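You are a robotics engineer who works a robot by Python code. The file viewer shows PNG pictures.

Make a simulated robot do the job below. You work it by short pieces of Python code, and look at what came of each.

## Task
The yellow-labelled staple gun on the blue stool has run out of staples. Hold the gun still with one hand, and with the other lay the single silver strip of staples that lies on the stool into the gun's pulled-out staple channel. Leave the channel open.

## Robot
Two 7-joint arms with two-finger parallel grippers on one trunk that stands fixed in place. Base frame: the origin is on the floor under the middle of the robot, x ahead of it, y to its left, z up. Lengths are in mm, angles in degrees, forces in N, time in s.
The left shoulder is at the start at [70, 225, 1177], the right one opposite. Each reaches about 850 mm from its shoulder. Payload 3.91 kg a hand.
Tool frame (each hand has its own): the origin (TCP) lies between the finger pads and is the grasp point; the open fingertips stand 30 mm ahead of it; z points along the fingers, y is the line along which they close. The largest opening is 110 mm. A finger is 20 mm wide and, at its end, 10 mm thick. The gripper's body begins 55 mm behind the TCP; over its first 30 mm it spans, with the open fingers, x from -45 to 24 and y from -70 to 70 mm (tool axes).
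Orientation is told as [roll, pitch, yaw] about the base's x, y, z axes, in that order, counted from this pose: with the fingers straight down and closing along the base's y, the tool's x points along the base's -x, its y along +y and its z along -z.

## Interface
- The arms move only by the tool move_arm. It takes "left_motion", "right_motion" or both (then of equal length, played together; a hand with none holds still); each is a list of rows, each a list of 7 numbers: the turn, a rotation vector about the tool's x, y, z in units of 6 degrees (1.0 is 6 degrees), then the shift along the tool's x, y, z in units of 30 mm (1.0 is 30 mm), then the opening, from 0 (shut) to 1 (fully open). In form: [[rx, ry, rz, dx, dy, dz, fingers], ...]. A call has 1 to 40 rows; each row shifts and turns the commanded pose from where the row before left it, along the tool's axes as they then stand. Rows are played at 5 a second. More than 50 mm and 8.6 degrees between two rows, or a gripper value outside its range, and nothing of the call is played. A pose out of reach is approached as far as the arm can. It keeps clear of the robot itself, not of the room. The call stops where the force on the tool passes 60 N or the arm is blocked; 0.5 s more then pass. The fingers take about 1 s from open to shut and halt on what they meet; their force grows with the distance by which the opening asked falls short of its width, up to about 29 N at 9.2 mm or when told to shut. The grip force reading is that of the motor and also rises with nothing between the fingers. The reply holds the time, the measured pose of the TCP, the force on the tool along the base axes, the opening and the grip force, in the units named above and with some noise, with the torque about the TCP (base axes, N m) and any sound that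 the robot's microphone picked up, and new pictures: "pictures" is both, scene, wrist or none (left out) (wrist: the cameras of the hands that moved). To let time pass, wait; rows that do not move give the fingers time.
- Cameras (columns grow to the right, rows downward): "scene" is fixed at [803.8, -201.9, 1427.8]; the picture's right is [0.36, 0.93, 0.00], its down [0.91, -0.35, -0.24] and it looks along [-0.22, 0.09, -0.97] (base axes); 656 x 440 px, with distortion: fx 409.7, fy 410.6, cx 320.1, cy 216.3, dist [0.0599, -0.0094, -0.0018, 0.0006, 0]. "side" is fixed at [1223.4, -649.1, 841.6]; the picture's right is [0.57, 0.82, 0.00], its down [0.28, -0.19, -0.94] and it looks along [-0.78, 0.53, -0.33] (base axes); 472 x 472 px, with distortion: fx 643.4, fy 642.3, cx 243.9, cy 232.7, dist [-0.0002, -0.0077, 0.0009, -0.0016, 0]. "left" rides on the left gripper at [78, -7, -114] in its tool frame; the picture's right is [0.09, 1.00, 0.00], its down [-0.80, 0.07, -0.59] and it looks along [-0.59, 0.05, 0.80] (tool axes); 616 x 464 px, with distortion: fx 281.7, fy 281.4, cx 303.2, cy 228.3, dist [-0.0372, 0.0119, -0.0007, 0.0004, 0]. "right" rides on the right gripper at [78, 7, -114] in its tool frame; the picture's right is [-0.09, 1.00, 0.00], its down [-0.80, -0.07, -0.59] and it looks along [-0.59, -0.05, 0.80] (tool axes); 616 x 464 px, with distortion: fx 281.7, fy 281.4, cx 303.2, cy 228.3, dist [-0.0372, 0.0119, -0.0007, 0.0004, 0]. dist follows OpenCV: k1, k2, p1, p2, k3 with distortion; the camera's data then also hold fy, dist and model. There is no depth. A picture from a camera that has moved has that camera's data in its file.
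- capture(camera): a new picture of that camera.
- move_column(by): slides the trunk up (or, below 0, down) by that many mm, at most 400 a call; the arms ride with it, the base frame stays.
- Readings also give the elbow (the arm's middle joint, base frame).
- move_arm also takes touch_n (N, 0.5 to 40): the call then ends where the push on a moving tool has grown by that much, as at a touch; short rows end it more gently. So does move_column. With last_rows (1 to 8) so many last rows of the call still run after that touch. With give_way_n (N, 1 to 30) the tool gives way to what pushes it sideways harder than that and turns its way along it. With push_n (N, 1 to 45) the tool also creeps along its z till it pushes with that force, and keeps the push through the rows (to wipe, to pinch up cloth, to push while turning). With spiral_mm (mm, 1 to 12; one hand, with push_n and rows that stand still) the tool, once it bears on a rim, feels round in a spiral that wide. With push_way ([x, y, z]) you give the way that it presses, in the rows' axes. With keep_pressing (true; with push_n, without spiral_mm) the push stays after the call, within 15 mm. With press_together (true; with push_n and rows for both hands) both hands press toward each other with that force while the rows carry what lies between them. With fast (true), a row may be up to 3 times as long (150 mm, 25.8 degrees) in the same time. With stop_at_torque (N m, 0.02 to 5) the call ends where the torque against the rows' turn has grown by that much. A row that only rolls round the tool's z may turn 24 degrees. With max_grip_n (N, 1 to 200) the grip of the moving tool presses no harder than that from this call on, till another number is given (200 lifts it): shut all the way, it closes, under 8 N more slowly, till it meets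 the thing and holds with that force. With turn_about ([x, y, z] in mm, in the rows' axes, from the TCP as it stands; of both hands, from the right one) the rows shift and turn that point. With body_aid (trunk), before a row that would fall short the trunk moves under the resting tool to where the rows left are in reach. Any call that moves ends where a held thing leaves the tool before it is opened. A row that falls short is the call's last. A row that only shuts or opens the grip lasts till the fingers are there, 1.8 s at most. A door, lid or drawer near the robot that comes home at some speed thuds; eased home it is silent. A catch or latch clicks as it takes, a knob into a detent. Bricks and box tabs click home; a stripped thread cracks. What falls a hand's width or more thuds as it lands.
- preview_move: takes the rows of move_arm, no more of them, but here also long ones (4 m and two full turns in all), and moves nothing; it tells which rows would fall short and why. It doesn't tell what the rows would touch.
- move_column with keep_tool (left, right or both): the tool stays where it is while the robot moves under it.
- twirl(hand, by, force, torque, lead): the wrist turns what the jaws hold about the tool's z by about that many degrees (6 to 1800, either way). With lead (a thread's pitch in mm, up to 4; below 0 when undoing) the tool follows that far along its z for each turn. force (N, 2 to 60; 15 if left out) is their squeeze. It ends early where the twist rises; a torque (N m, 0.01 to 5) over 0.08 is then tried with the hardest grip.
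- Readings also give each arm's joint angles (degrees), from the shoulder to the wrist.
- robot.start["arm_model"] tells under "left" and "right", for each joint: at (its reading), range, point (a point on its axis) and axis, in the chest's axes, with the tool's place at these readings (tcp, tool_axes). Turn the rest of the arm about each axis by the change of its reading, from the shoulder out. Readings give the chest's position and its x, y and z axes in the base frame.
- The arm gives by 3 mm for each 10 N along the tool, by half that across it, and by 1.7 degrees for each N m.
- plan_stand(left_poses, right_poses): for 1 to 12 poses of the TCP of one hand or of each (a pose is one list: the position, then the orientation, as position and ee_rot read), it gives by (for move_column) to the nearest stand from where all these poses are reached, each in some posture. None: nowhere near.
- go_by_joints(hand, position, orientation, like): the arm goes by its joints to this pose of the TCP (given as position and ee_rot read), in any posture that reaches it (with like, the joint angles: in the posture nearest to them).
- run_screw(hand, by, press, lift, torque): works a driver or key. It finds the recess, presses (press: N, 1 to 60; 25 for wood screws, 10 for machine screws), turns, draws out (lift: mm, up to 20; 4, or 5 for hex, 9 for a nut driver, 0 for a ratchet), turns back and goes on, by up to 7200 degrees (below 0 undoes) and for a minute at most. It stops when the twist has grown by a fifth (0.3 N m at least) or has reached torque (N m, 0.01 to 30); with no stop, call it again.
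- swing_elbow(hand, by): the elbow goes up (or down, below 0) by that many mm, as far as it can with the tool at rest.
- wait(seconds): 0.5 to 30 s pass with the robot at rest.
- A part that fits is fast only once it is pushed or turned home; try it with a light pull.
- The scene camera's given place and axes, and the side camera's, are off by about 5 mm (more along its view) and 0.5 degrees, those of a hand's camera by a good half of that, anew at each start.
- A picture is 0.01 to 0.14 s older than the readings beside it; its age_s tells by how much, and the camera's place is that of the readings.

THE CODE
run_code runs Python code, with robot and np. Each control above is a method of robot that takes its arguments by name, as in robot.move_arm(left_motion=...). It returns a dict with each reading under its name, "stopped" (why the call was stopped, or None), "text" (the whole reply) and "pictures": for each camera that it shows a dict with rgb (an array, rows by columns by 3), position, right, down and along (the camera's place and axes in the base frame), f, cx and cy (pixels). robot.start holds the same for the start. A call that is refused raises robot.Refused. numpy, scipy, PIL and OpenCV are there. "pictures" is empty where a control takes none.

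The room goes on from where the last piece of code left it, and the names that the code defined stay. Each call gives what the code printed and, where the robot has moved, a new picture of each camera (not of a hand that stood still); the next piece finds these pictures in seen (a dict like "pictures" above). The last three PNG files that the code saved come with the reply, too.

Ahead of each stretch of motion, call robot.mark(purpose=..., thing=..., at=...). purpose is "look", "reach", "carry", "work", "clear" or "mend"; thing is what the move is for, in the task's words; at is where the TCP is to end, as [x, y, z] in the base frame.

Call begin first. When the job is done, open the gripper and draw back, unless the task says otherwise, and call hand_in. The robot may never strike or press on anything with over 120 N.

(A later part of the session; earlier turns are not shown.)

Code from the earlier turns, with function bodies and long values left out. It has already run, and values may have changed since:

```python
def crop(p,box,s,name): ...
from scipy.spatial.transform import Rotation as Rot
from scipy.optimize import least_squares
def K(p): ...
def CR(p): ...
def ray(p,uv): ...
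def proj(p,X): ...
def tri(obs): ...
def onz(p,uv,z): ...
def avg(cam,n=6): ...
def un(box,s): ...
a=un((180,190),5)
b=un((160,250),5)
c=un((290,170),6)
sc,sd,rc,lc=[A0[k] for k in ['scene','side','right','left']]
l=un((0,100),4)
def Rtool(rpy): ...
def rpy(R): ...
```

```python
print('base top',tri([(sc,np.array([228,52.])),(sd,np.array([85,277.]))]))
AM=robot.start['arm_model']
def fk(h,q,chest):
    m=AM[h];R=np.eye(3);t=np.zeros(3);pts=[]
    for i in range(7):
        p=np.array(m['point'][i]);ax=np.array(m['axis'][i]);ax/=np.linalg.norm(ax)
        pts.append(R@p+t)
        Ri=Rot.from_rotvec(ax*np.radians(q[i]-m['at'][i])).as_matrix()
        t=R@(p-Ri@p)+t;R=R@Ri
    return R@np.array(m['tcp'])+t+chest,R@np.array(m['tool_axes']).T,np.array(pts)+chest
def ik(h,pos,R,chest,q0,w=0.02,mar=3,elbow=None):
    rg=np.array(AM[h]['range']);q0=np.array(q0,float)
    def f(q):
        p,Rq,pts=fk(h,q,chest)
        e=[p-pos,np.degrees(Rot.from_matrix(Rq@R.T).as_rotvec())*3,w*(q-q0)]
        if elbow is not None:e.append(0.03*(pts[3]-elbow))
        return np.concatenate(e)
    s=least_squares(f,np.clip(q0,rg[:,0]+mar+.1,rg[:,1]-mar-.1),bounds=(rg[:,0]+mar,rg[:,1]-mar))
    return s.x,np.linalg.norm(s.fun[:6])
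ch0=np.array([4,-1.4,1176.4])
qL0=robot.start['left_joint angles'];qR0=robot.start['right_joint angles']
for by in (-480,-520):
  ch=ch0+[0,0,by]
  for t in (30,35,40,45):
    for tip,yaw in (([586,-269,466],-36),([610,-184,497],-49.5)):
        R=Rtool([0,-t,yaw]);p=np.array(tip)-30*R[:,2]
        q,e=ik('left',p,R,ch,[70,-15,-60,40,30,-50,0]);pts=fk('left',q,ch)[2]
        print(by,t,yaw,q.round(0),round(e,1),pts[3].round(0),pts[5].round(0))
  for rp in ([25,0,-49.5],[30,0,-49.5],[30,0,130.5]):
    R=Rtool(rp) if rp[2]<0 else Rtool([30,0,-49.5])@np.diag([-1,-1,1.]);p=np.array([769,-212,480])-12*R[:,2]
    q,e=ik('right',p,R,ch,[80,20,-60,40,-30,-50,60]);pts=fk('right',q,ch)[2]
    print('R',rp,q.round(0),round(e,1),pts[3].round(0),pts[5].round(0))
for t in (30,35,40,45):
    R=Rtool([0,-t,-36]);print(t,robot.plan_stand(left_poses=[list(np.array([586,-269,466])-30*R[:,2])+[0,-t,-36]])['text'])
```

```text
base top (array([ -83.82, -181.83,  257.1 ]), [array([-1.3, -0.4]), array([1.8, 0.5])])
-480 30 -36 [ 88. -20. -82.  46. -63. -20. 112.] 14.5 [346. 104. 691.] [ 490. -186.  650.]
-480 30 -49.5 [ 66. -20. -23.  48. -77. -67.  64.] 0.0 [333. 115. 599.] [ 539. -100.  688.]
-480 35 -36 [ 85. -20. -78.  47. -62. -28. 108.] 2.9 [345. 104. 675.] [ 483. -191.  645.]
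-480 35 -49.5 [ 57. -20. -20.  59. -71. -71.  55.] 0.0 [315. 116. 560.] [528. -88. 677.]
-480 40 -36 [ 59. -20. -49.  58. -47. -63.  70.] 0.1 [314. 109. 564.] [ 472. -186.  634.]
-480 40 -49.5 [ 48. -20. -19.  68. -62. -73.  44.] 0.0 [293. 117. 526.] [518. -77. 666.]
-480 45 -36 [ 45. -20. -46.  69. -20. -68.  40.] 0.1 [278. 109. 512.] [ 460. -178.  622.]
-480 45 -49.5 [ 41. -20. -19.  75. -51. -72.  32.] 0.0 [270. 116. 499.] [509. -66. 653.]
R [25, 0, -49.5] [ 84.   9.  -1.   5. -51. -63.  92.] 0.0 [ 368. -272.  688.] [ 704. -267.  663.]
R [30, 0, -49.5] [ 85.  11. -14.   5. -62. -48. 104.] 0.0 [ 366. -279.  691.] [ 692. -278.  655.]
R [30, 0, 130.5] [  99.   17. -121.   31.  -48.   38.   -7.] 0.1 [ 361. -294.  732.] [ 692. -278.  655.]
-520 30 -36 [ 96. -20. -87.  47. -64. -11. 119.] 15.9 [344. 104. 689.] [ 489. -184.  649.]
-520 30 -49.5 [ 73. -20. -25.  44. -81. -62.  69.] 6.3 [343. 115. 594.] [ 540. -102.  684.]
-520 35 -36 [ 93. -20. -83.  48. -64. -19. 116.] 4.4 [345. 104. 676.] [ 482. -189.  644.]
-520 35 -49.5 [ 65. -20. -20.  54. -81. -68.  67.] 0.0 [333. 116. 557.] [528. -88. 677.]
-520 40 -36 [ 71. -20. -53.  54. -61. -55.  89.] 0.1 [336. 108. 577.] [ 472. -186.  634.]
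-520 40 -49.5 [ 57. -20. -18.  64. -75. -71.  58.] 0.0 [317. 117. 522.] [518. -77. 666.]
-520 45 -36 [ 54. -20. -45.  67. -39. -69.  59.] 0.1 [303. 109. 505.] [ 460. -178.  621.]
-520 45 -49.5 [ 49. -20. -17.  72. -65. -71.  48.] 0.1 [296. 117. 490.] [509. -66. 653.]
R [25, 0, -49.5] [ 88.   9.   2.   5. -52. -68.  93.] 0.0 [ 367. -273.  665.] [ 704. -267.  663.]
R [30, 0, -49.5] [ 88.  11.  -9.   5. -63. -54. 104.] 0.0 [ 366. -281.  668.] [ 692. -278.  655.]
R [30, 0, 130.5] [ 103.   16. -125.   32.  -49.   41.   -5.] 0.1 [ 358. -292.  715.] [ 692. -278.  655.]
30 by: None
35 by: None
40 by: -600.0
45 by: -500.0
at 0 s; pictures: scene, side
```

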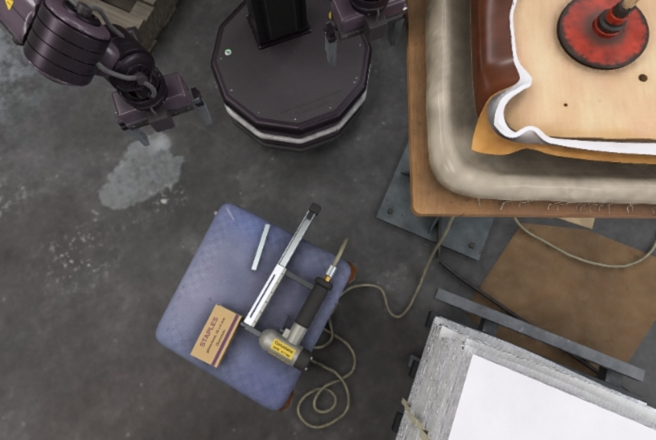

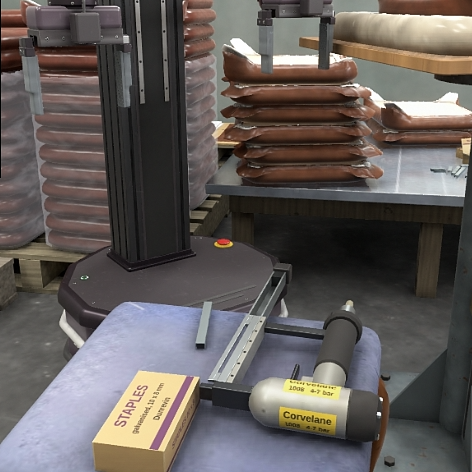

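```python
TC=np.array([172,217.]);TE=np.array([0.923,-0.385]);TN=np.array([0.385,0.923])
def dtab(p):
    d=np.array(p)[:2]-TC;s,n=d@TE,d@TN
    return np.hypot(max(-s,0,s-572),max(-n,0))
def clear(q,ch):
    p,R,pts=fk('left',q,ch);o=[]
    for A,B in ((pts[1],pts[3]),(pts[3],pts[4]),(pts[4],pts[5]),(pts[5],p)):
        o.append(round(min(dtab(A+(B-A)*s) for s in np.linspace(0,1,15))))
    return o
for pos in ([340,-50,1030],[360,-70,1020],[370,-80,1010],[380,-80,1030]):
    q,e=ik('left',np.array(pos,float),Rtool([0,-45,-36]),ch0,[0,-8,-48,132,0,-88,0],elbow=np.array([70,183,880]));pts=fk('left',q,ch0)[2]
    print(pos,q.round(0),round(e,1),pts[3].round(0),pts[4].round(0),pts[5].round(0),clear(q,ch0))
print(clear(qL0,ch0))
ST={h:(np.array(robot.start[h+'_position'],float),Rtool(robot.start[h+'_ee_rot'])) for h in('left','right')}
def rows_from(p,R,poses,g):
    rows=[];g=np.broadcast_to(g,(len(poses),))
    for (p2,R2),gi in zip(poses,g):
        rv=np.degrees(Rot.from_matrix(R.T@R2).as_rotvec())/6;d=R.T@(p2-p)/30
        rows.append([float(x) for x in (*rv,*d,gi)]);p,R=p2,R2
    return rows
def line(p,R,p2,R2,n,via=None,ease=True):
    p2=np.array(p2,float);rv=Rot.from_matrix(R.T@R2).as_rotvec();o=[]
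    for i in range(1,n+1):
        s=i/n
        if ease:s=0.5*s+0.5*(s*s*(3-2*s))
        pp=p+(p2-p)*s if via is None else (1-s)**2*p+2*s*(1-s)*np.array(via)+s*s*p2
        o.append((pp,R@Rot.from_rotvec(rv*s).as_matrix()))
    return o
rr=rows_from(*ST['right'],line(*ST['right'],[500,-490,800],Rtool([20,0,-30]),10),0.65)
print(robot.preview_move(right_motion=rr)['text'])
q=qR0
for by,z in ((0,800),(-160,800),(-330,800)):
    q,e=ik('right',np.array([500,-490,z]),Rtool([20,0,-30]),ch0+[0,0,by],q);print(q.round(0),e,fk('right',q,ch0+[0,0,by])[2][3])
print(onz(sc,(150,50),120),onz(sc,(180,0),120))
```

```text
[340, -50, 1030] [  -8.  -20.  -35.  141.  -56. -107.   39.] 1.6 [ 49. 112. 899.] [ 239.   78. 1110.] [ 232.   27. 1165.] [102, 103, 103, 152]
[360, -70, 1020] [   3.   -8.  -41.  137.  -35. -101.   35.] 0.1 [103. 172. 882.] [ 250.   62. 1102.] [ 251.    9. 1154.] [82, 78, 113, 161]
[370, -80, 1010] [  4.  -8. -40. 133. -38. -99.  38.] 0.1 [110. 172. 883.] [ 262.   56. 1095.] [ 261.   -1. 1144.] [77, 74, 114, 167]
[380, -80, 1030] [   7.  -10.  -40.  133.  -30. -101.   31.] 0.1 [123. 159. 888.] [ 266.   50. 1109.] [ 271.   -1. 1164.] [74, 76, 118, 163]
[97, 39, 76, 81]
every row is in reach
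[ 41.  62. -36.  57. -81.  -3. 103.] 0.029594067558605178 [ 183.14 -483.88 1074.45]
[ 109.   73. -109.   72.  -81.   23.  120.] 0.06924828699925231 [ 171.05 -506.59 1045.59]
[ 151.   63. -144.   72.  -81.   38.  126.] 30.451325843865963 [ 155.79 -486.61  967.57]
[-287.98 -433.04  120.  ] [-448.5  -272.19  120.  ]
at 0 s; pictures: scene, side
```

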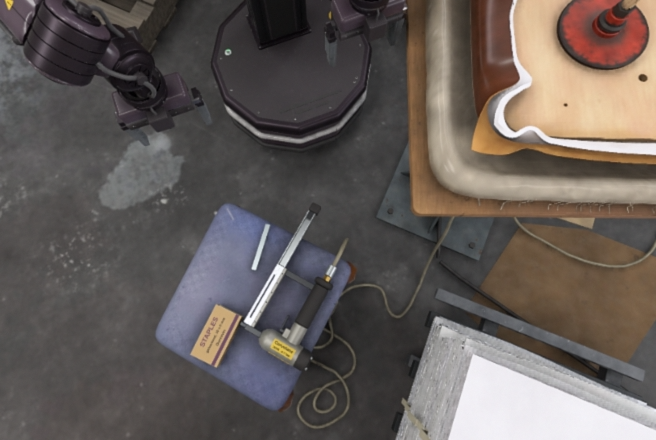

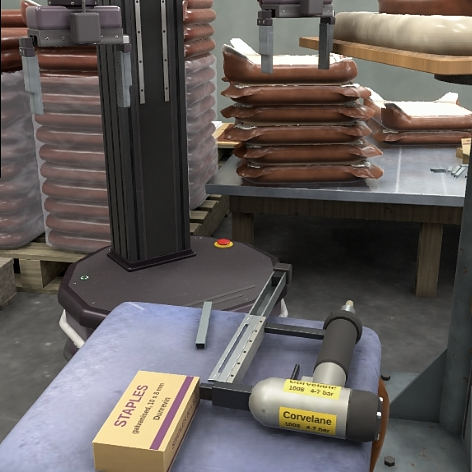

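```python
def wrist_for(h,q4,R,w0):
    s=least_squares(lambda w:Rot.from_matrix(fk(h,list(q4)+list(w),ch0)[1]@R.T).as_rotvec()*57,w0)
    return np.array(list(q4)+list(s.x))
for q4 in ([-8,-6,-50,130],[-6,-6,-48,134],[-6,-10,-45,134],[-5,-12,-42,134],[-5,-6,-46,136]):
  for o in ([0,-45,-36],[0,-55,-45],[0,-65,-45]):
    q=wrist_for('left',q4,Rtool(o),[0,-85,0]);p,R,pts=fk('left',q,ch0)
    print(o,q.round(0),p.round(0),pts[3].round(0),pts[5].round(0),clear(q,ch0))
ch=ch0+[0,0,-500]
for rp in ([25,-10,-49.5],[30,0,-49.5],[30,-10,-49.5],[30,-15,-49.5]):
    R=Rtool(rp)
    R=Rtool([rp[0],0,rp[2]])@Rot.from_euler('y',rp[1],degrees=True).as_matrix()
    p=np.array([768,-211,480])-12*R[:,2]
    print(rp,rpy(R),robot.plan_stand(right_poses=[list(p)+list(rpy(R))])['text'])
    for j3 in (-20,-60,-90,-120):
        q,e=ik('right',p,R,ch,[90,20,j3,40,-60,-(j3+85),130],w=0.05);pts=fk('right',q,ch)[2]
        print('   ',q.round(0),round(e,1),pts[3].round(0),pts[4].round(0),pts[5].round(0))
```

```text
[0, -45, -36] [ -8.  -6. -50. 130.  70. -72. -67.] [392. -27. 914.] [ 43. 178. 881.] [ 283.   52. 1048.] [102, 116, 110, 110]
[0, -55, -45] [ -8.  -6. -50. 130.  30. -71. -35.] [392. -99. 969.] [ 43. 178. 881.] [ 282.   11. 1078.] [102, 116, 148, 148]
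[0, -65, -45] [ -8.  -6. -50. 130.  18. -62. -23.] [ 396. -124. 1005.] [ 43. 178. 881.] [ 275.   -2. 1085.] [102, 116, 162, 162]
[0, -45, -36] [ -6.  -6. -48. 134.  86. -76. -84.] [386.   5. 922.] [ 54. 179. 880.] [ 278.   84. 1056.] [102, 106, 82, 82]
[0, -55, -45] [ -6.  -6. -48. 134.  33. -77. -38.] [395. -75. 992.] [ 54. 179. 880.] [ 285.   35. 1101.] [102, 106, 125, 125]
[0, -65, -45] [ -6.  -6. -48. 134.  16. -68. -22.] [ 397. -104. 1030.] [ 54. 179. 880.] [ 275.   18. 1111.] [102, 106, 144, 144]
[0, -45, -36] [ -6. -10. -45. 134.  94. -76. -96.] [388.  14. 922.] [ 55. 159. 884.] [ 279.   93. 1057.] [102, 114, 74, 74]
[0, -55, -45] [ -6. -10. -45. 134.  37. -79. -45.] [ 406.  -63. 1000.] [ 55. 159. 884.] [ 296.   47. 1109.] [102, 114, 109, 109]
[0, -65, -45] [ -6. -10. -45. 134.  14. -71. -24.] [ 407.  -98. 1043.] [ 55. 159. 884.] [ 285.   24. 1123.] [102, 114, 135, 135]
[0, -45, -36] [  -5.  -12.  -42.  134.  100.  -77. -105.] [390.  24. 922.] [ 61. 149. 886.] [ 281.  103. 1056.] [102, 114, 63, 63]
[0, -55, -45] [ -5. -12. -42. 134.  35. -82. -46.] [ 416.  -55. 1009.] [ 61. 149. 886.] [ 306.   55. 1118.] [102, 114, 98, 98]
[0, -65, -45] [ -5. -12. -42. 134.   9. -73. -21.] [ 414.  -93. 1053.] [ 61. 149. 886.] [ 293.   29. 1133.] [102, 114, 127, 127]
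[0, -45, -36] [ -5.  -6. -46. 136.  97. -78. -95.] [381.  24. 922.] [ 60. 179. 880.] [ 272.  103. 1056.] [102, 100, 67, 67]
[0, -55, -45] [ -5.  -6. -46. 136.  32. -80. -37.] [ 397.  -62. 1005.] [ 60. 179. 880.] [ 287.   48. 1114.] [102, 100, 112, 112]
[0, -65, -45] [ -5.  -6. -46. 136.  13. -71. -19.] [ 397.  -94. 1043.] [ 60. 179. 880.] [ 275.   28. 1123.] [102, 100, 135, 135]
[25, -10, -49.5] [ 25.34  -9.05 -53.76] by: -500.0
    [ 77.  12. -18.  27. -67. -57. 119.] 0.0 [ 363. -281.  632.] [ 644. -302.  678.] [ 681. -239.  660.]
    [ 88.  13. -56.  20. -72. -24. 137.] 0.1 [ 367. -277.  680.] [ 650. -279.  716.] [ 681. -239.  660.]
    [ 94.  14. -87.  24. -69.   1. 152.] 0.1 [ 366. -278.  700.] [ 649. -247.  727.] [ 681. -239.  660.]
    [  99.   15. -108.   32.  -62.   17.  166.] 0.1 [ 362. -286.  719.] [ 642. -229.  723.] [ 681. -239.  660.]
[30, 0, -49.5] [ 30.    0.  -49.5] by: -500.0
    [ 82.  12.  -5.  13. -63. -57. 105.] 0.2 [ 365. -283.  655.] [ 646. -336.  660.] [ 691. -277.  655.]
    [  96.   11. -106.   17.  -63.   32.  156.] 0.9 [ 368. -265.  704.] [ 653. -261.  718.] [ 690. -276.  655.]
    [  96.   12. -108.   18.  -62.   33.  157.] 0.5 [ 367. -267.  705.] [ 653. -260.  717.] [ 691. -277.  655.]
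    [  97.   13. -111.   21.  -60.   34.  160.] 0.1 [ 366. -273.  708.] [ 651. -259.  716.] [ 691. -277.  655.]
[30, -10, -49.5] [ 30.38  -8.65 -54.54] by: -500.0
    [ 73.  15. -18.  36. -68. -53. 123.] 0.0 [ 355. -295.  608.] [ 633. -312.  670.] [ 670. -249.  652.]
    [ 83.  20. -55.  34. -70. -23. 142.] 0.0 [ 357. -314.  656.] [ 637. -290.  706.] [ 670. -249.  652.]
    [ 91.  23. -82.  38. -65.  -2. 156.] 0.0 [ 355. -322.  687.] [ 634. -266.  716.] [ 670. -249.  652.]
    [  98.   23. -103.   43.  -57.   12.  169.] 0.1 [ 352. -325.  715.] [ 627. -249.  714.] [ 670. -249.  652.]
[30, -15, -49.5] [ 30.87 -12.95 -57.13] by: -500.0
    [ 69.  16. -21.  44. -66. -55. 127.] 0.0 [ 349. -301.  591.] [ 624. -297.  669.] [ 660. -235.  649.]
    [ 81.  23. -56.  43. -68. -27. 147.] 0.0 [ 352. -327.  645.] [ 627. -277.  702.] [ 660. -235.  649.]
    [ 91.  25. -82.  46. -63.  -9. 160.] 0.1 [ 351. -334.  683.] [ 623. -254.  712.] [ 660. -235.  649.]
    [ 97.  25. -98.  48. -58.   1. 169.] 0.1 [ 349. -334.  708.] [ 619. -242.  712.] [ 660. -235.  649.]
at 0 s; pictures: scene, side
```

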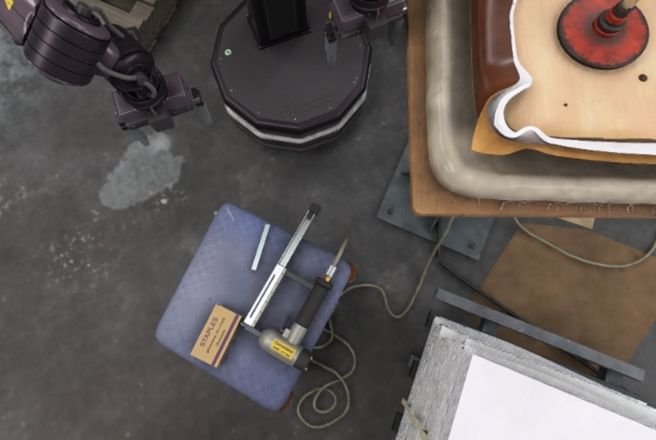

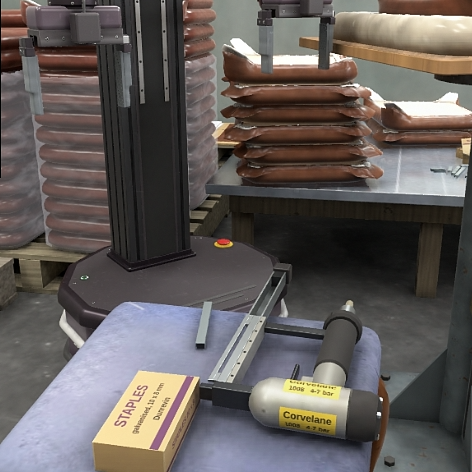

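```python
oT=[0,-62,-42]
qT=wrist_for('left',[-6,-8,-48,134],Rtool(oT),[0,-80,0]);pT,RT,pts=fk('left',qT,ch0)
print(qT,pT,clear(qT,ch0))
for s in np.linspace(0,1,7):
    q=np.array(qL0)+(qT-qL0)*s;p,R,pts=fk('left',q,ch0)
    print(p.round(0),rpy(R).round(0),'finger+y',round(dtab(p+R@[0,70,30])),round(dtab(p+R@[-45,80,-70])),pts[3].round(0))
RG=Rtool([28,0,-49.5])@Rot.from_euler('y',-10,degrees=True).as_matrix()
pW=np.array([540,-480,780.])
rr=rows_from(*ST['right'],line(*ST['right'],pW,RG,10),0.65)
print(np.abs(rr).max(0),robot.preview_move(right_motion=rr)['text'])
q=qR0
for p,R in line(*ST['right'],pW,RG,5):
    q,e=ik('right',p,R,ch0,q);print(q.round(0),round(e,1))
for by in (-80,-160,-240,-330):
    q,e=ik('right',pW,RG,ch0+[0,0,by],q);print(q.round(0),e,fk('right',q,ch0+[0,0,by])[2][3])
q,e=ik('right',pW,RG,ch0+[0,0,-330],[50,40,-30,90,-70,-50,110]);print(q.round(0),e,fk('right',q,ch0+[0,0,-500])[2][3:6])
```

```text
[ -6.    -8.   -48.   134.    30.22 -70.61 -34.77] [ 408.82  -82.   1020.75] [102, 112, 129, 129]
[372.  46. 769.] [-0. -0. -0.] finger+y 16 0 [ 77. 236. 876.]
[382.   8. 799.] [-7. -9. -8.] finger+y 46 18 [ 73. 225. 876.]
[391. -24. 836.] [-11. -19. -15.] finger+y 74 44 [ 69. 214. 876.]
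[398. -50. 877.] [-13. -30. -21.] finger+y 98 66 [ 66. 202. 877.]
[404. -69. 923.] [-12. -41. -27.] finger+y 116 82 [ 62. 191. 878.]
[407. -80. 972.] [ -9. -52. -33.] finger+y 126 92 [ 58. 180. 880.]
[ 409.  -82. 1021.] [  0. -62. -42.] finger+y 128 96 [ 54. 168. 882.]
[0.46 0.44 1.05 0.86 0.43 0.15 0.65] every row is in reach
[ 18.  62. -31.  98. -78. -25. 114.] 0.0
[ 16.  64. -26.  92. -72. -20. 115.] 0.0
[ 15.  64. -21.  85. -66. -15. 118.] 0.0
[ 16.  62. -18.  78. -62. -12. 121.] 0.0
[ 18.  60. -16.  73. -59. -11. 123.] 0.0
[ 21.  66. -12.  80. -68. -10. 132.] 0.0024667738891620238 [ 133.71 -497.12  986.84]
[ 30.  69. -11.  82. -79. -10. 138.] 0.004541844317971308 [ 143.73 -503.27  931.06]
[ 65.  78. -46.  84. -81.   1. 145.] 0.07285629053073849 [ 146.41 -514.97  918.4 ]
[ 134.   74. -114.   80.  -81.   15.  150.] 0.06367125912143767 [ 147.35 -508.51  909.69]
[ 134.   74. -114.   80.  -81.   15.  150.] 0.0822082066739674 [[ 147.35 -508.52  739.65]
 [ 414.79 -504.74  840.06]
 [ 451.81 -511.96  775.18]]
at 0 s; pictures: scene, side
```

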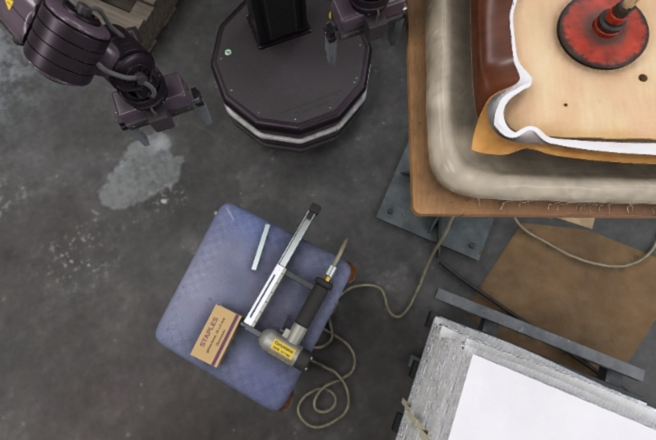

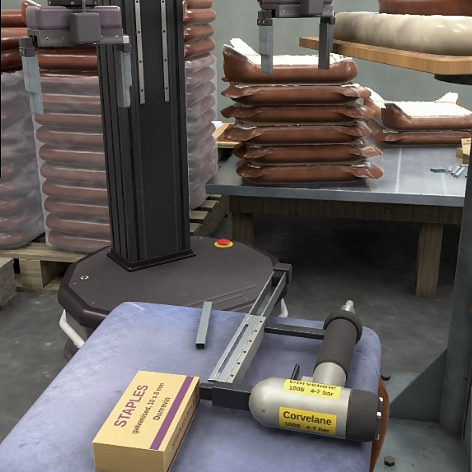

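```python
for rl,pt,yw in ((28,-10,-49.5),(35,-20,-49.5),(35,-30,-49.5),(40,-20,-55)):
  R=Rtool([rl,0,yw])@Rot.from_euler('y',pt,degrees=True).as_matrix()
  for pW in ([600,-470,1080],[650,-440,1080]):
    q,e=ik('right',np.array(pW),R,ch0,[50,35,-18,75,-60,-55,110]);print(rl,pt,yw,pW,q.round(0),round(e,1),fk('right',q,ch0+[0,0,-500])[2][3:6].round(0).tolist())
```

```text
28 -10 -49.5 [600, -470, 1080] [106.  66. -86.  67. -81.   8. 145.] 0.1 [[207.0, -490.0, 717.0], [476.0, -504.0, 811.0], [512.0, -502.0, 745.0]]
28 -10 -49.5 [650, -440, 1080] [102.  54. -81.  54. -81.   5. 143.] 0.1 [[257.0, -457.0, 720.0], [527.0, -478.0, 811.0], [562.0, -472.0, 745.0]]
35 -20 -49.5 [600, -470, 1080] [ 64.  69. -32.  80. -81. -13. 147.] 0.0 [[186.0, -500.0, 640.0], [434.0, -510.0, 781.0], [480.0, -487.0, 726.0]]
35 -20 -49.5 [650, -440, 1080] [ 71.  58. -36.  70. -81. -20. 144.] 0.0 [[237.0, -472.0, 638.0], [486.0, -489.0, 778.0], [530.0, -457.0, 726.0]]
35 -30 -49.5 [600, -470, 1080] [ 47.  64. -11.  88. -81. -29. 147.] 0.0 [[185.0, -492.0, 599.0], [419.0, -492.0, 762.0], [467.0, -459.0, 715.0]]
35 -30 -49.5 [650, -440, 1080] [ 56.  52. -15.  79. -81. -39. 143.] 0.0 [[238.0, -459.0, 590.0], [471.0, -473.0, 755.0], [517.0, -429.0, 715.0]]
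40 -20 -55 [600, -470, 1080] [ 49.  65. -13.  84. -81. -20. 150.] 0.0 [[183.0, -495.0, 607.0], [420.0, -513.0, 765.0], [469.0, -483.0, 717.0]]
40 -20 -55 [650, -440, 1080] [ 59.  54. -18.  75. -81. -29. 147.] 0.0 [[235.0, -465.0, 602.0], [472.0, -493.0, 759.0], [519.0, -453.0, 717.0]]
at 0 s; pictures: none, as the robot has not moved
```

```python
for q in ([45,30,-15,80,-50,-55,110],[50,35,-15,75,-55,-52,115],[50,40,-15,78,-55,-48,118],[55,38,-15,70,-58,-50,120],[52,42,-15,76,-62,-46,125]):
    p,R,pts=fk('right',q,ch0+[0,0,-500]);print(q,p.round(0),rpy(R).round(0),R[:,2],pts[3:6].round(0).tolist())
```

```text
[45, 30, -15, 80, -50, -55, 110] [ 726. -292.  501.] [ 41. -33. -59.] [ 0.78 -0.02 -0.63] [[270.0, -370.0, 506.0], [527.0, -343.0, 628.0], [578.0, -288.0, 621.0]]
[50, 35, -15, 75, -55, -52, 115] [ 730. -349.  524.] [ 41. -32. -63.] [ 0.77 -0.06 -0.64] [[274.0, -393.0, 533.0], [531.0, -389.0, 659.0], [584.0, -338.0, 646.0]]
[50, 40, -15, 78, -55, -48, 118] [ 723. -375.  553.] [ 46. -34. -67.] [ 0.81 -0.07 -0.58] [[262.0, -414.0, 543.0], [514.0, -410.0, 679.0], [569.0, -362.0, 664.0]]
[55, 38, -15, 70, -58, -50, 120] [ 733. -393.  551.] [ 43. -29. -69.] [ 0.77 -0.09 -0.64] [[278.0, -405.0, 556.0], [532.0, -424.0, 687.0], [588.0, -376.0, 672.0]]
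[52, 42, -15, 76, -62, -46, 125] [ 712. -390.  551.] [ 44. -29. -67.] [ 0.78 -0.05 -0.63] [[261.0, -422.0, 554.0], [511.0, -428.0, 692.0], [565.0, -380.0, 671.0]]
at 0 s; pictures: none, as the robot has not moved
```

```python
for q in ([50,50,-10,78,-62,-42,125],[55,50,-10,78,-66,-44,128],[55,48,-6,80,-68,-48,126],[52,48,-2,82,-68,-50,124]):
    p,R,pts=fk('right',q,ch0+[0,0,-500]);print(q,p.round(0),rpy(R).round(0),R[:,2],pts[3:6].round(0).tolist(), np.degrees(Rot.from_matrix(R@RG.T).magnitude()))
```

```text
[50, 50, -10, 78, -62, -42, 125] [ 688. -465.  590.] [ 48. -32. -73.] [ 0.81 -0.12 -0.57] [[234.0, -452.0, 567.0], [474.0, -482.0, 719.0], [534.0, -442.0, 698.0]] 31.57355967433844
[55, 50, -10, 78, -66, -44, 128] [ 685. -466.  631.] [ 50. -32. -75.] [ 0.83 -0.14 -0.54] [[242.0, -452.0, 582.0], [469.0, -482.0, 754.0], [528.0, -440.0, 734.0]] 33.39108793110199
[55, 48, -6, 80, -68, -48, 126] [ 679. -463.  651.] [ 51. -35. -76.] [ 0.84 -0.16 -0.52] [[248.0, -446.0, 578.0], [461.0, -478.0, 766.0], [520.0, -434.0, 750.0]] 35.303397541937564
[52, 48, -2, 82, -68, -50, 124] [ 669. -476.  651.] [ 51. -36. -77.] [ 0.84 -0.19 -0.51] [[242.0, -447.0, 570.0], [450.0, -485.0, 761.0], [509.0, -440.0, 748.0]] 36.66886406225024
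at 0 s; pictures: none, as the robot has not moved
```

```python
qW=np.array([51,49,-10,77,-64,-42,126.]);pW,RW,_=fk('right',qW,ch0)
fl=lambda v:[float(x) for x in v]
robot.mark(purpose='reach',thing='strip of staples',at=fl(pT))
r=robot.go_by_joints(hand='left',position=fl(pT),orientation=fl(oT),like=fl(qT));print(r['text'])
robot.mark(purpose='reach',thing='staple gun',at=fl(pW))
r=robot.go_by_joints(hand='right',position=fl(pW),orientation=fl(rpy(RW)),like=fl(qW));print(r['text'])
print(clear(r['left_joint angles'],np.array(r['chest position'])))
```

```text
Traceback (most recent call last):
  File "code13", line 5, in <module>
    r=robot.go_by_joints(hand='left',position=fl(pT),orientation=fl(oT),like=fl(qT));print(r['text'])
Refused: it found no way there; nothing moved
at 0 s; pictures: scene, side
```

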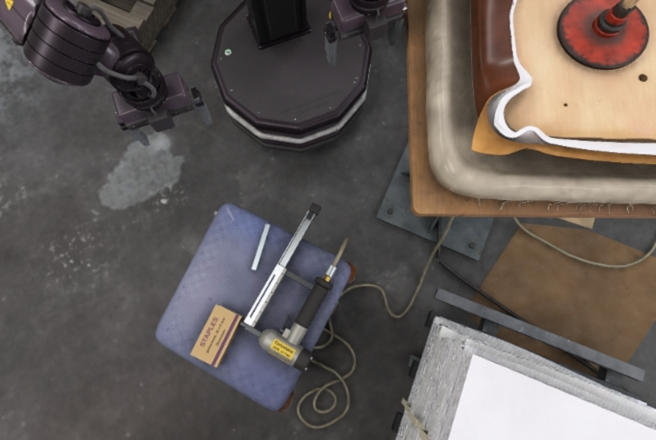

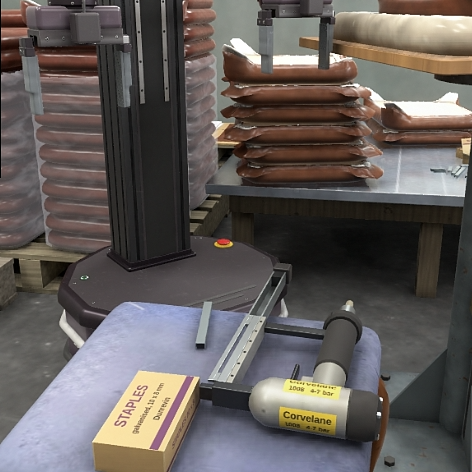

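```python
def jpath(h,q0,q1,n,ch):
    o=[]
    for i in range(1,n+1):
        s=i/n;s=0.5*s+0.5*(s*s*(3-2*s))
        p,R,_=fk(h,np.array(q0)+(np.array(q1)-q0)*s,ch)
        o.append((p,Rot.from_matrix(R).as_matrix()))
    return o
PL=jpath('left',qL0,qT,18,ch0);PR=jpath('right',qR0,qW,18,ch0)
rl=rows_from(*ST['left'],PL,np.linspace(0.95,0.4,18));rr=rows_from(*ST['right'],PR,np.linspace(1,0.65,18))
print(np.linalg.norm(np.array(rr)[:,3:6],axis=1).max()*30,np.linalg.norm(np.array(rr)[:,:3],axis=1).max()*6)
r=robot.preview_move(left_motion=rl,right_motion=rr);print(r)
```

```text
35.06783850697595 5.495504407414769
{'stopped': None, 'text': 'every row is in reach', 'every row is in reach': '', 'pictures': {}}
at 0 s; pictures: scene, side
```

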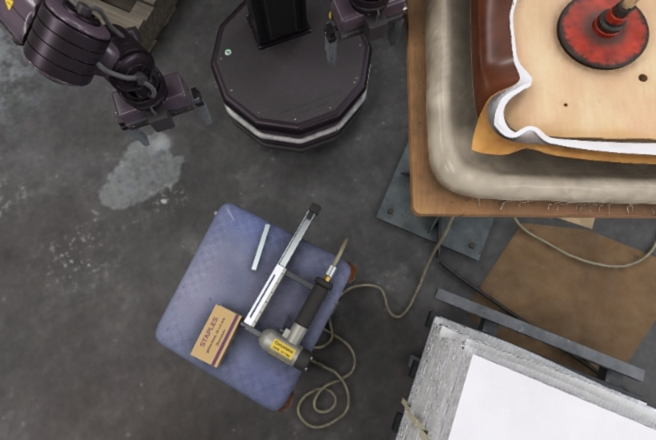

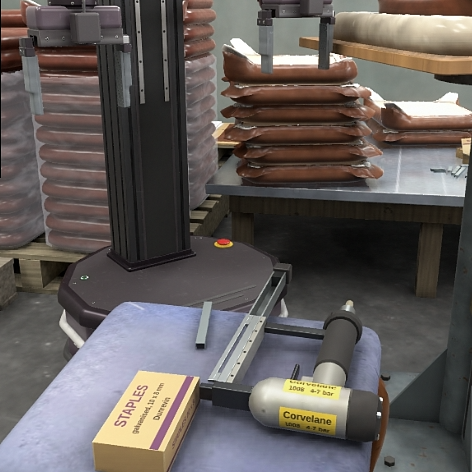

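```python
def pose(r,h): return np.array(r[h+'_position'],float),Rtool(r[h+'_ee_rot'])
robot.mark(purpose='reach',thing='strip of staples and staple gun',at=fl(pT))
r=robot.move_arm(left_motion=rl[:8],right_motion=rr[:8]);print(r['text'])
e=np.array(r['left_elbow'])
if r['stopped'] is None and dtab(e)>55:
    r=robot.move_arm(left_motion=rl[8:],right_motion=rr[8:]);print(r['text'])
    ST={'left':PL[-1],'right':PR[-1]}
print(clear(r['left_joint angles'],np.array(r['chest position'])))
```

```text
t: 3.2
left_position: [395.8, -40.3, 860.0]
left_ee_rot: [-12.5, -24.9, -18.8]
left_ft_force: [0.2, 0.2, -0.1]
left_ft_torque: [0.01, 0.03, 0.0]
left_finger_gap: 79.3
left_grasp_force: 0.0
left_joint angles: [-5.9, -2.8, -35.5, 121.5, 1.5, -91.0, 10.8]
left_elbow: [55.6, 197.5, 878.4]
right_position: [560.0, -369.3, 866.3]
right_ee_rot: [10.3, -24.0, -25.3]
right_ft_force: [-0.5, 0.6, -0.1]
right_ft_torque: [0.0, 0.04, 0.01]
right_finger_gap: 93.0
right_grasp_force: 0.1
right_joint angles: [39.3, 61.6, -36.2, 94.2, -70.9, -29.7, 124.5]
right_elbow: [179.2, -480.8, 1070.2]
left joints allow a turn about the tool's z of: [60.0, -210.0]
right joints allow a turn about the tool's z of: [50.0, -300.0]
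trunk travel left (down, up): [-672.0, 268.0]
chest position: [4.3, -1.7, 1176.5]
chest axes: [[1.0, 0.0, -0.0029], [0.0, 1.0, 0.0018], [0.0029, -0.0018, 1.0]]
t: 6.4
left_position: [409.5, -81.8, 1022.4]
left_ee_rot: [0.4, -62.0, -42.3]
left_ft_force: [-0.5, 1.0, 0.1]
left_ft_torque: [0.0, 0.0, 0.0]
left_finger_gap: 43.9
left_grasp_force: 0.0
left_joint angles: [2.2, 4.4, -41.1, 135.3, -9.1, -71.5, 12.2]
left_elbow: [97.5, 234.6, 879.5]
right_position: [685.2, -456.0, 1088.9]
right_ee_rot: [47.4, -30.3, -71.9]
right_ft_force: [0.0, -0.5, -0.7]
right_ft_torque: [0.0, -0.03, 0.0]
right_finger_gap: 71.2
right_grasp_force: 0.1
right_joint angles: [56.5, 57.6, -24.8, 80.2, -61.7, -33.8, 136.1]
right_elbow: [217.8, -474.4, 1102.3]
left joints allow a turn about the tool's z of: [350.0, 0.0]
right joints allow a turn about the tool's z of: [300.0, -330.0]
trunk travel left (down, up): [-672.0, 268.0]
chest position: [3.5, -2.0, 1177.1]
chest axes: [[1.0, 0.0, -0.0033], [0.0, 1.0, 0.0019], [0.0033, -0.0019, 1.0]]
[76, 41, 96, 128]
at 6 s; pictures: scene, right, left, side
```

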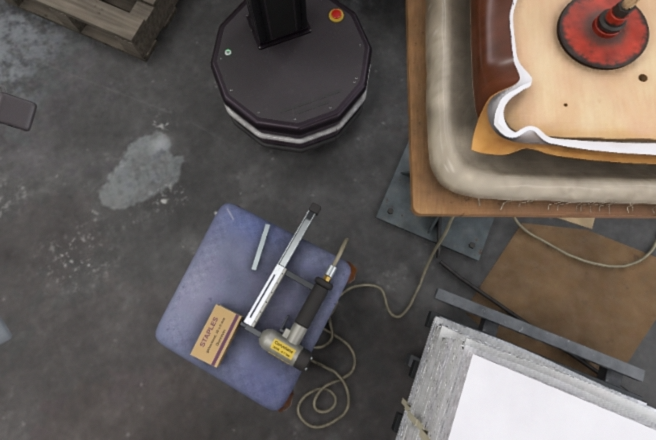

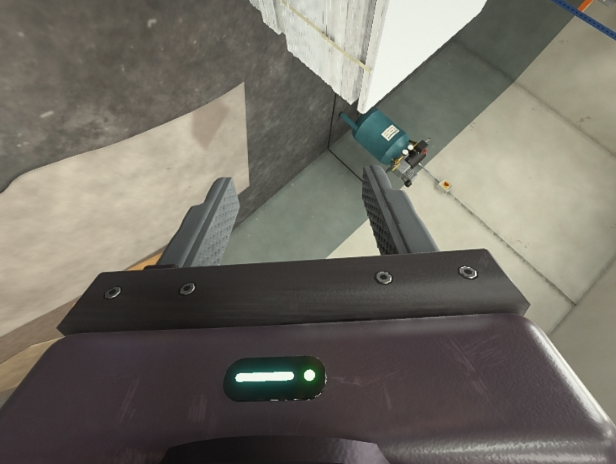

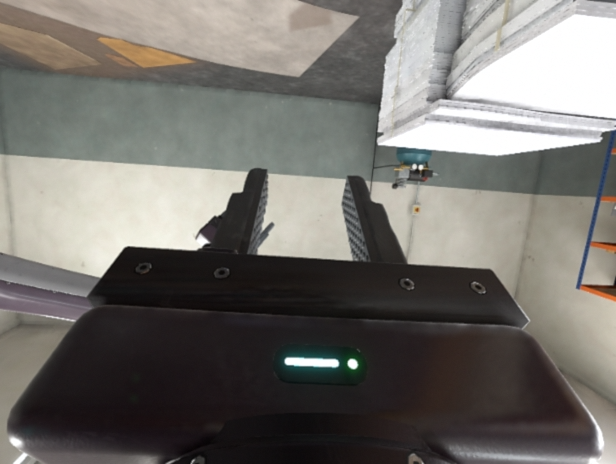

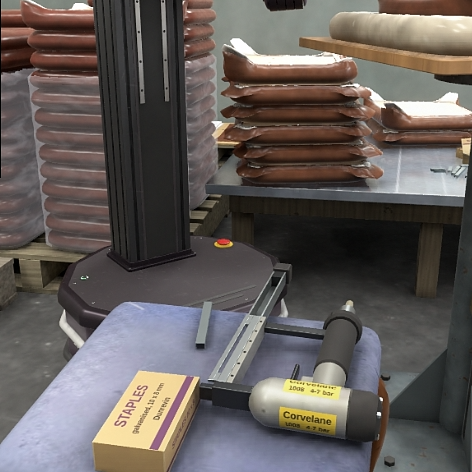

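```python
crop(avg('side'),(230,0,350,70),9,'a.png')
robot.mark(purpose='reach',thing='strip of staples',at=fl(pT))
try:
    r=robot.go_by_joints(hand='left',position=fl(pT),orientation=fl(oT),like=fl(qT));print(r['text'])
    print(clear(r['left_joint angles'],np.array(r['chest position'])))
except robot.Refused as ex: print(ex)
```

```text
it found no way there; nothing moved
at 6 s; pictures: scene, side, a.png
```

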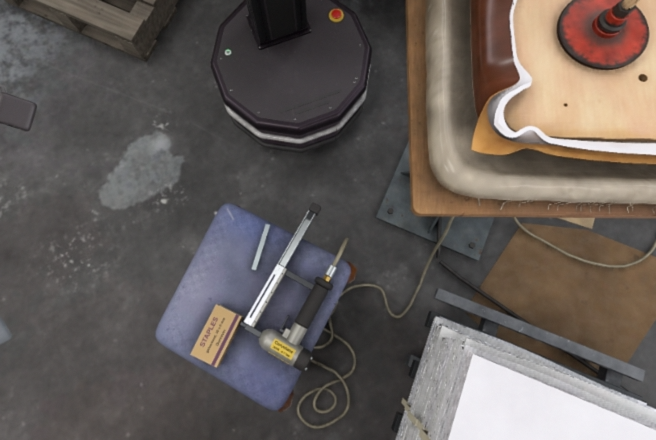

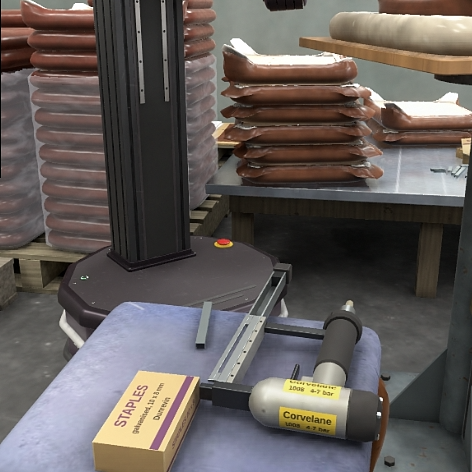

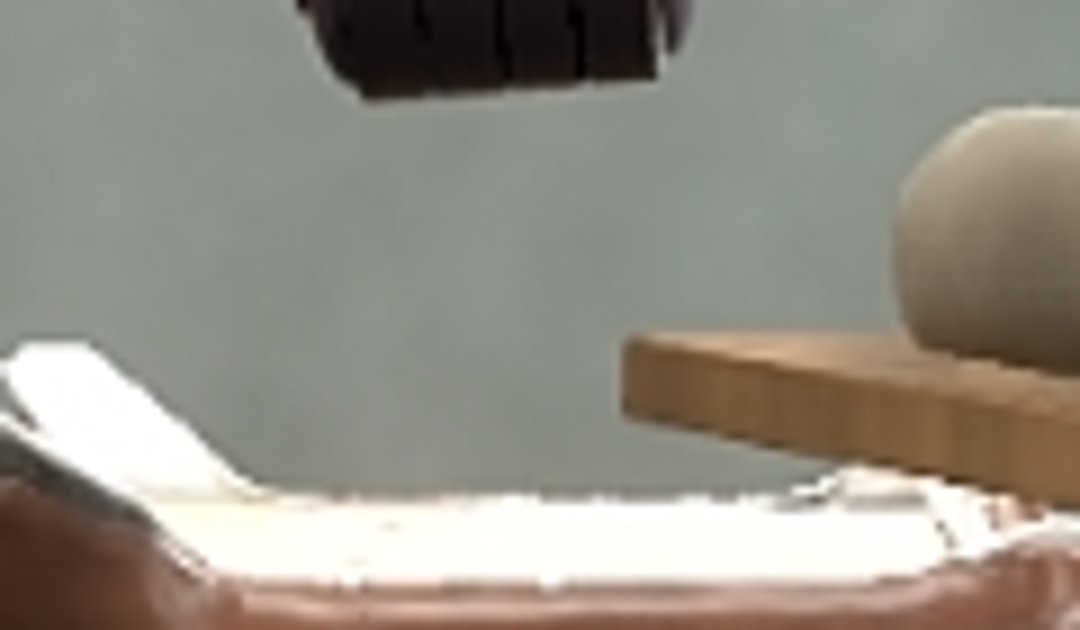

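```python
qLn=np.array([2.2,4.4,-41.1,135.3,-9.1,-71.5,12.2])
cands=[]
for s in (0.85,0.7,0.6,0.5,0.4):
    q,e=ik('left',pT,Rtool(oT),ch0,qLn+(qT-qLn)*s);cands.append(q)
    print(q.round(1),round(e,2),fk('left',q,ch0)[2][3],clear(q,ch0))
for q4 in ([-6,0,-48,134],[-8,2,-50,134],[-6,3,-52,134],[-10,3,-48,136]):
    q=wrist_for('left',q4,Rtool([0,-62,-45]),[0,-75,0]);p,R,pts=fk('left',q,ch0)
    print(q.round(0),p.round(0),pts[3].round(0),pts[4].round(0),clear(q,ch0))
```

```text
[ -4.8  -5.6 -47.2 134.2  24.7 -71.  -27.6] 0.0 [ 60.37 181.08 879.2 ] [102, 100, 129, 129]
[ -3.6  -3.5 -46.2 134.4  18.9 -71.3 -20.4] 0.0 [ 66.45 192.38 877.58] [102, 89, 129, 129]
[ -2.9  -2.2 -45.5 134.5  15.  -71.4 -15.7] 0.0 [ 70.51 199.26 876.87] [101, 82, 129, 129]
[ -2.1  -1.  -44.8 134.5  11.  -71.5 -11. ] 0.0 [ 74.64 205.65 876.41] [98, 75, 124, 129]
[ -1.3   0.1 -44.1 134.6   7.  -71.6  -6.4] 0.0 [ 78.92 211.61 876.16] [93, 68, 119, 129]
[ -6.   0. -48. 134.  12. -67. -14.] [ 388. -100. 1001.] [ 54. 210. 877.] [ 218.   48. 1045.] [102, 88, 139, 145]
[ -8.   2. -50. 134.  15. -64. -16.] [ 380. -101.  987.] [ 43. 220. 877.] [ 206.   46. 1034.] [102, 92, 144, 150]
[ -6.   3. -52. 134.  18. -65. -16.] [ 377. -104.  990.] [ 52. 225. 876.] [ 204.   43. 1036.] [102, 87, 148, 153]
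[-10.   3. -48. 136.  12. -64. -14.] [376. -91. 988.] [ 33. 226. 878.] [ 204.   58. 1034.] [102, 91, 134, 141]
at 6 s; pictures: none, as the robot has not moved
```

```python
oT2=[0,-62,-45]
for q4 in ([-7,-1,-48,135],[-8,2,-50,135],[-10,3,-48,136],[-11,5,-50,136]):
    q=wrist_for('left',q4,Rtool(oT2),[0,-75,0]);p,R,pts=fk('left',q,ch0)
    try:
        robot.mark(purpose='reach',thing='strip of staples',at=fl(p))
        r=robot.go_by_joints(hand='left',position=fl(p),orientation=fl(oT2),like=fl(q));print(q4,r['text'])
        print(clear(r['left_joint angles'],np.array(r['chest position'])));ST['left']=(p,Rtool(oT2));break
    except robot.Refused as ex: print(q4,ex)
```

```text
[-7, -1, -48, 135] it found no way there; nothing moved
[-8, 2, -50, 135] it found no way there; nothing moved
[-10, 3, -48, 136] it found no way there; nothing moved
[-11, 5, -50, 136] it found no way there; nothing moved
at 6 s; pictures: scene, side
```

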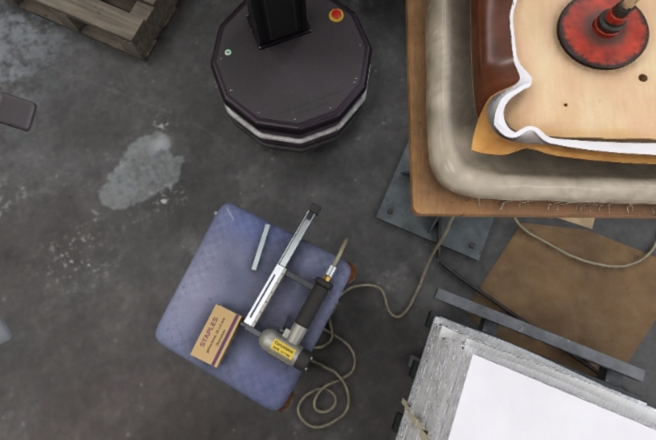

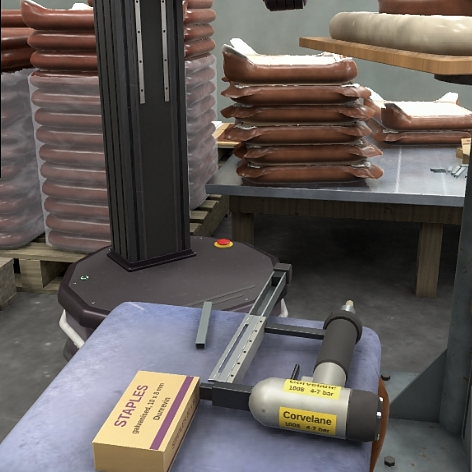

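```python
def jac(h,q,ch):
    p,R,_=fk(h,q,ch);J=np.zeros((6,7))
    for i in range(7):
        d=np.array(q,float);d[i]+=.01;p2,R2,_=fk(h,d,ch)
        J[:3,i]=(p2-p)/.01;J[3:,i]=Rot.from_matrix(R2@R.T).as_rotvec()*300/.01
    return p,R,J
def track(h,q,poses,ch,sub=3):
    q=np.array(q,float);o=[]
    for p2,R2 in poses:
        for k in range(sub):
            p,R,J=jac(h,q,ch);e=np.r_[p2-p,Rot.from_matrix(R2@R.T).as_rotvec()*300]
            q=q+np.linalg.pinv(J)@e*(0.5 if k==0 else 1)
        o.append(q.copy())
    return o
t_=track('left',qL0,PL,ch0);print(t_[7],t_[-1])
t_=track('right',qR0,PR,ch0);print(t_[7],t_[-1])
for pos,o in (([365,-105,985],[0,-62,-45]),([360,-120,985],[0,-62,-48]),([365,-90,970],[0,-55,-42]),([350,-110,975],[0,-58,-46]),([345,-120,990],[0,-62,-52])):
    L=line(*ST['left'],pos,Rtool(o),5);q=track('left',qLn,L,ch0)[-1]
    print(pos,o,q.round(0),fk('left',q,ch0)[2][3:5].round(0).tolist(),clear(q,ch0),robot.preview_move(left_motion=rows_from(*ST['left'],L,.4))['text'])
```

```text
[ -6.06  -3.16 -35.23 120.93   1.3  -90.78  10.59] [  0.68   2.45 -42.29 134.61  -2.62 -71.61   4.68]
[ 33.81  56.25 -25.89  91.34 -74.46 -34.34 119.81] [ 52.78  52.05 -15.34  77.29 -62.93 -38.73 129.21]
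[365, -105, 985] [0, -62, -45] [ 12.  19. -61. 135.   9. -66.  17.] [[142.0, 309.0, 896.0], [220.0, 69.0, 1031.0]] [63, 4, 118, 159] every row is in reach
[360, -120, 985] [0, -62, -48] [  8.  15. -58. 134.   3. -65.  15.] [[124.0, 287.0, 887.0], [222.0, 60.0, 1031.0]] [71, 17, 125, 167] every row is in reach
[365, -90, 970] [0, -55, -42] [ 12.  19. -59. 135.   3. -74.  22.] [[143.0, 306.0, 896.0], [227.0, 72.0, 1036.0]] [61, 1, 113, 157] every row is in reach
[350, -110, 975] [0, -58, -46] [ 14.  19. -63. 135.   6. -70.  21.] [[149.0, 306.0, 897.0], [217.0, 64.0, 1033.0]] [56, 0, 124, 169] every row is in reach
[345, -120, 990] [0, -62, -52] [ -1.  10. -50. 136.  -9. -65.  12.] [[79.0, 262.0, 878.0], [217.0, 68.0, 1035.0]] [101, 50, 121, 162] every row is in reach
at 6 s; pictures: scene, side
```

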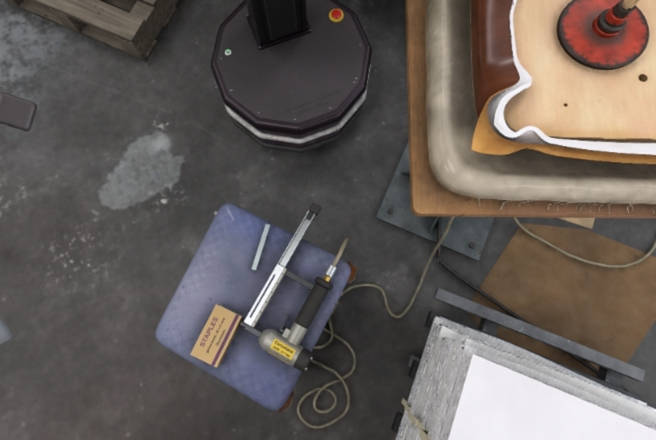

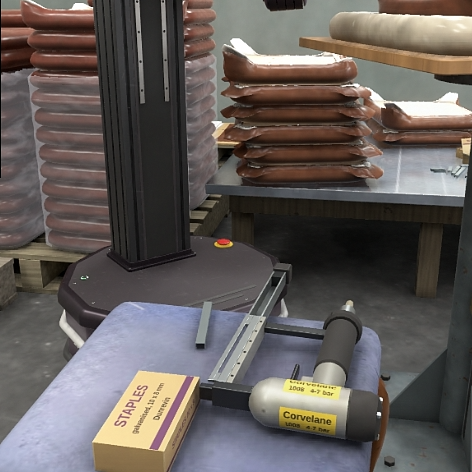

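```python
import itertools
res=[]
for dx,dy,dz,pit,yaw in itertools.product((-60,-30,0),(-80,-40,0),(-30,0),(-62,-52),(-42,-52,-62)):
    pos=pT+[dx,dy,dz];o=[0,pit,yaw]
    L=line(*ST['left'],pos,Rtool(o),4);q=track('left',qLn,L,ch0,2)[-1];cl=clear(q,ch0)
    res.append((min(cl[:2]),cl,(dx,dy,dz),o,q.round(0),fk('left',q,ch0)[2][3:5].round(0).tolist()))
res=[x for x in res if x[0]>=88];res.sort(key=lambda x:np.linalg.norm(x[2]))
for x in res[:25]:print(*x[1:])
```

```text
[102, 89, 89, 102] (0, 0, 0) [0, -62, -52] [-19. -33. -22. 133. -42. -77.  -9.] [[7.0, 55.0, 937.0], [266.0, 82.0, 1054.0]]
[102, 92, 78, 78] (0, 0, 0) [0, -62, -62] [-33. -66. -16. 129. -59. -91. -33.] [[24.0, -52.0, 1069.0], [281.0, 72.0, 1054.0]]
[102, 101, 101, 111] (0, 0, 0) [0, -52, -52] [-10. -27. -28. 131. -27. -90. -11.] [[44.0, 78.0, 915.0], [277.0, 63.0, 1080.0]]
[102, 96, 90, 90] (0, 0, 0) [0, -52, -62] [-17. -48. -20. 128. -38. -97. -28.] [[32.0, -1.0, 983.0], [292.0, 63.0, 1080.0]]
[102, 95, 95, 114] (-30, 0, 0) [0, -62, -52] [-22. -24. -28. 138. -37. -75.  -6.] [[-13.0, 94.0, 919.0], [238.0, 86.0, 1055.0]]
[102, 100, 88, 88] (-30, 0, 0) [0, -62, -62] [-45. -63. -26. 134. -59. -89. -33.] [[-7.0, -46.0, 1073.0], [251.0, 76.0, 1054.0]]
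[102, 109, 109, 123] (-30, 0, 0) [0, -52, -52] [-12. -21. -33. 136. -24. -89.  -8.] [[29.0, 107.0, 903.0], [250.0, 67.0, 1080.0]]
[102, 105, 101, 101] (-30, 0, 0) [0, -52, -62] [-24. -43. -27. 133. -37. -96. -26.] [[3.0, 13.0, 974.0], [263.0, 65.0, 1080.0]]
[102, 97, 97, 111] (0, 0, -30) [0, -52, -52] [-13. -25. -26. 130. -30. -84. -10.] [[29.0, 90.0, 911.0], [275.0, 69.0, 1054.0]]
[102, 93, 90, 90] (0, 0, -30) [0, -52, -62] [-20. -48. -17. 127. -43. -93. -28.] [[21.0, -1.0, 984.0], [290.0, 67.0, 1053.0]]
[102, 112, 112, 139] (0, -40, 0) [0, -62, -52] [ -7. -17. -32. 128. -28. -72.   1.] [[52.0, 127.0, 893.0], [274.0, 53.0, 1057.0]]
[102, 107, 107, 115] (0, -40, 0) [0, -62, -62] [-22. -49. -19. 125. -53. -83. -18.] [[17.0, -6.0, 992.0], [290.0, 51.0, 1052.0]]
[100, 126, 126, 148] (0, -40, 0) [0, -52, -52] [ -2. -20. -35. 126. -22. -87.  -2.] [[78.0, 110.0, 899.0], [284.0, 33.0, 1081.0]]
[102, 119, 119, 127] (0, -40, 0) [0, -52, -62] [-12. -39. -25. 124. -35. -92. -18.] [[43.0, 29.0, 951.0], [298.0, 35.0, 1080.0]]
[102, 92, 87, 87] (-30, 0, -30) [0, -62, -62] [-44. -69. -15. 131. -75. -87. -28.] [[15.0, -57.0, 1091.0], [254.0, 83.0, 1023.0]]
[102, 104, 104, 123] (-30, 0, -30) [0, -52, -52] [-16. -18. -31. 134. -27. -83.  -6.] [[13.0, 122.0, 900.0], [248.0, 72.0, 1055.0]]
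[102, 102, 101, 101] (-30, 0, -30) [0, -52, -62] [-27. -44. -23. 132. -42. -91. -26.] [[-9.0, 13.0, 980.0], [260.0, 70.0, 1054.0]]
[102, 101, 119, 151] (-30, -40, 0) [0, -62, -52] [ -7.  -8. -39. 133. -22. -72.   5.] [[53.0, 169.0, 882.0], [248.0, 57.0, 1058.0]]
[102, 115, 115, 126] (-30, -40, 0) [0, -62, -62] [-28. -44. -26. 130. -51. -81. -16.] [[-12.0, 12.0, 981.0], [262.0, 55.0, 1052.0]]
[101, 116, 134, 160] (-30, -40, 0) [0, -52, -52] [ -3. -14. -40. 130. -19. -87.   2.] [[74.0, 138.0, 889.0], [258.0, 36.0, 1081.0]]
[102, 128, 128, 138] (-30, -40, 0) [0, -52, -62] [-16. -34. -31. 129. -33. -92. -16.] [[22.0, 47.0, 939.0], [270.0, 38.0, 1080.0]]
[102, 102, 105, 139] (0, -40, -30) [0, -62, -52] [ -7. -11. -33. 127. -28. -66.   5.] [[51.0, 158.0, 884.0], [274.0, 60.0, 1034.0]]
[102, 96, 96, 116] (0, -40, -30) [0, -62, -62] [-20. -45. -14. 123. -60. -77. -11.] [[18.0, 8.0, 976.0], [294.0, 62.0, 1024.0]]
[101, 122, 122, 148] (0, -40, -30) [0, -52, -52] [ -4. -17. -34. 125. -23. -81.  -0.] [[67.0, 129.0, 892.0], [283.0, 39.0, 1056.0]]
[102, 115, 115, 127] (0, -40, -30) [0, -52, -62] [-14. -37. -23. 122. -39. -88. -17.] [[32.0, 36.0, 946.0], [297.0, 41.0, 1053.0]]
at 6 s; pictures: none, as the robot has not moved
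```

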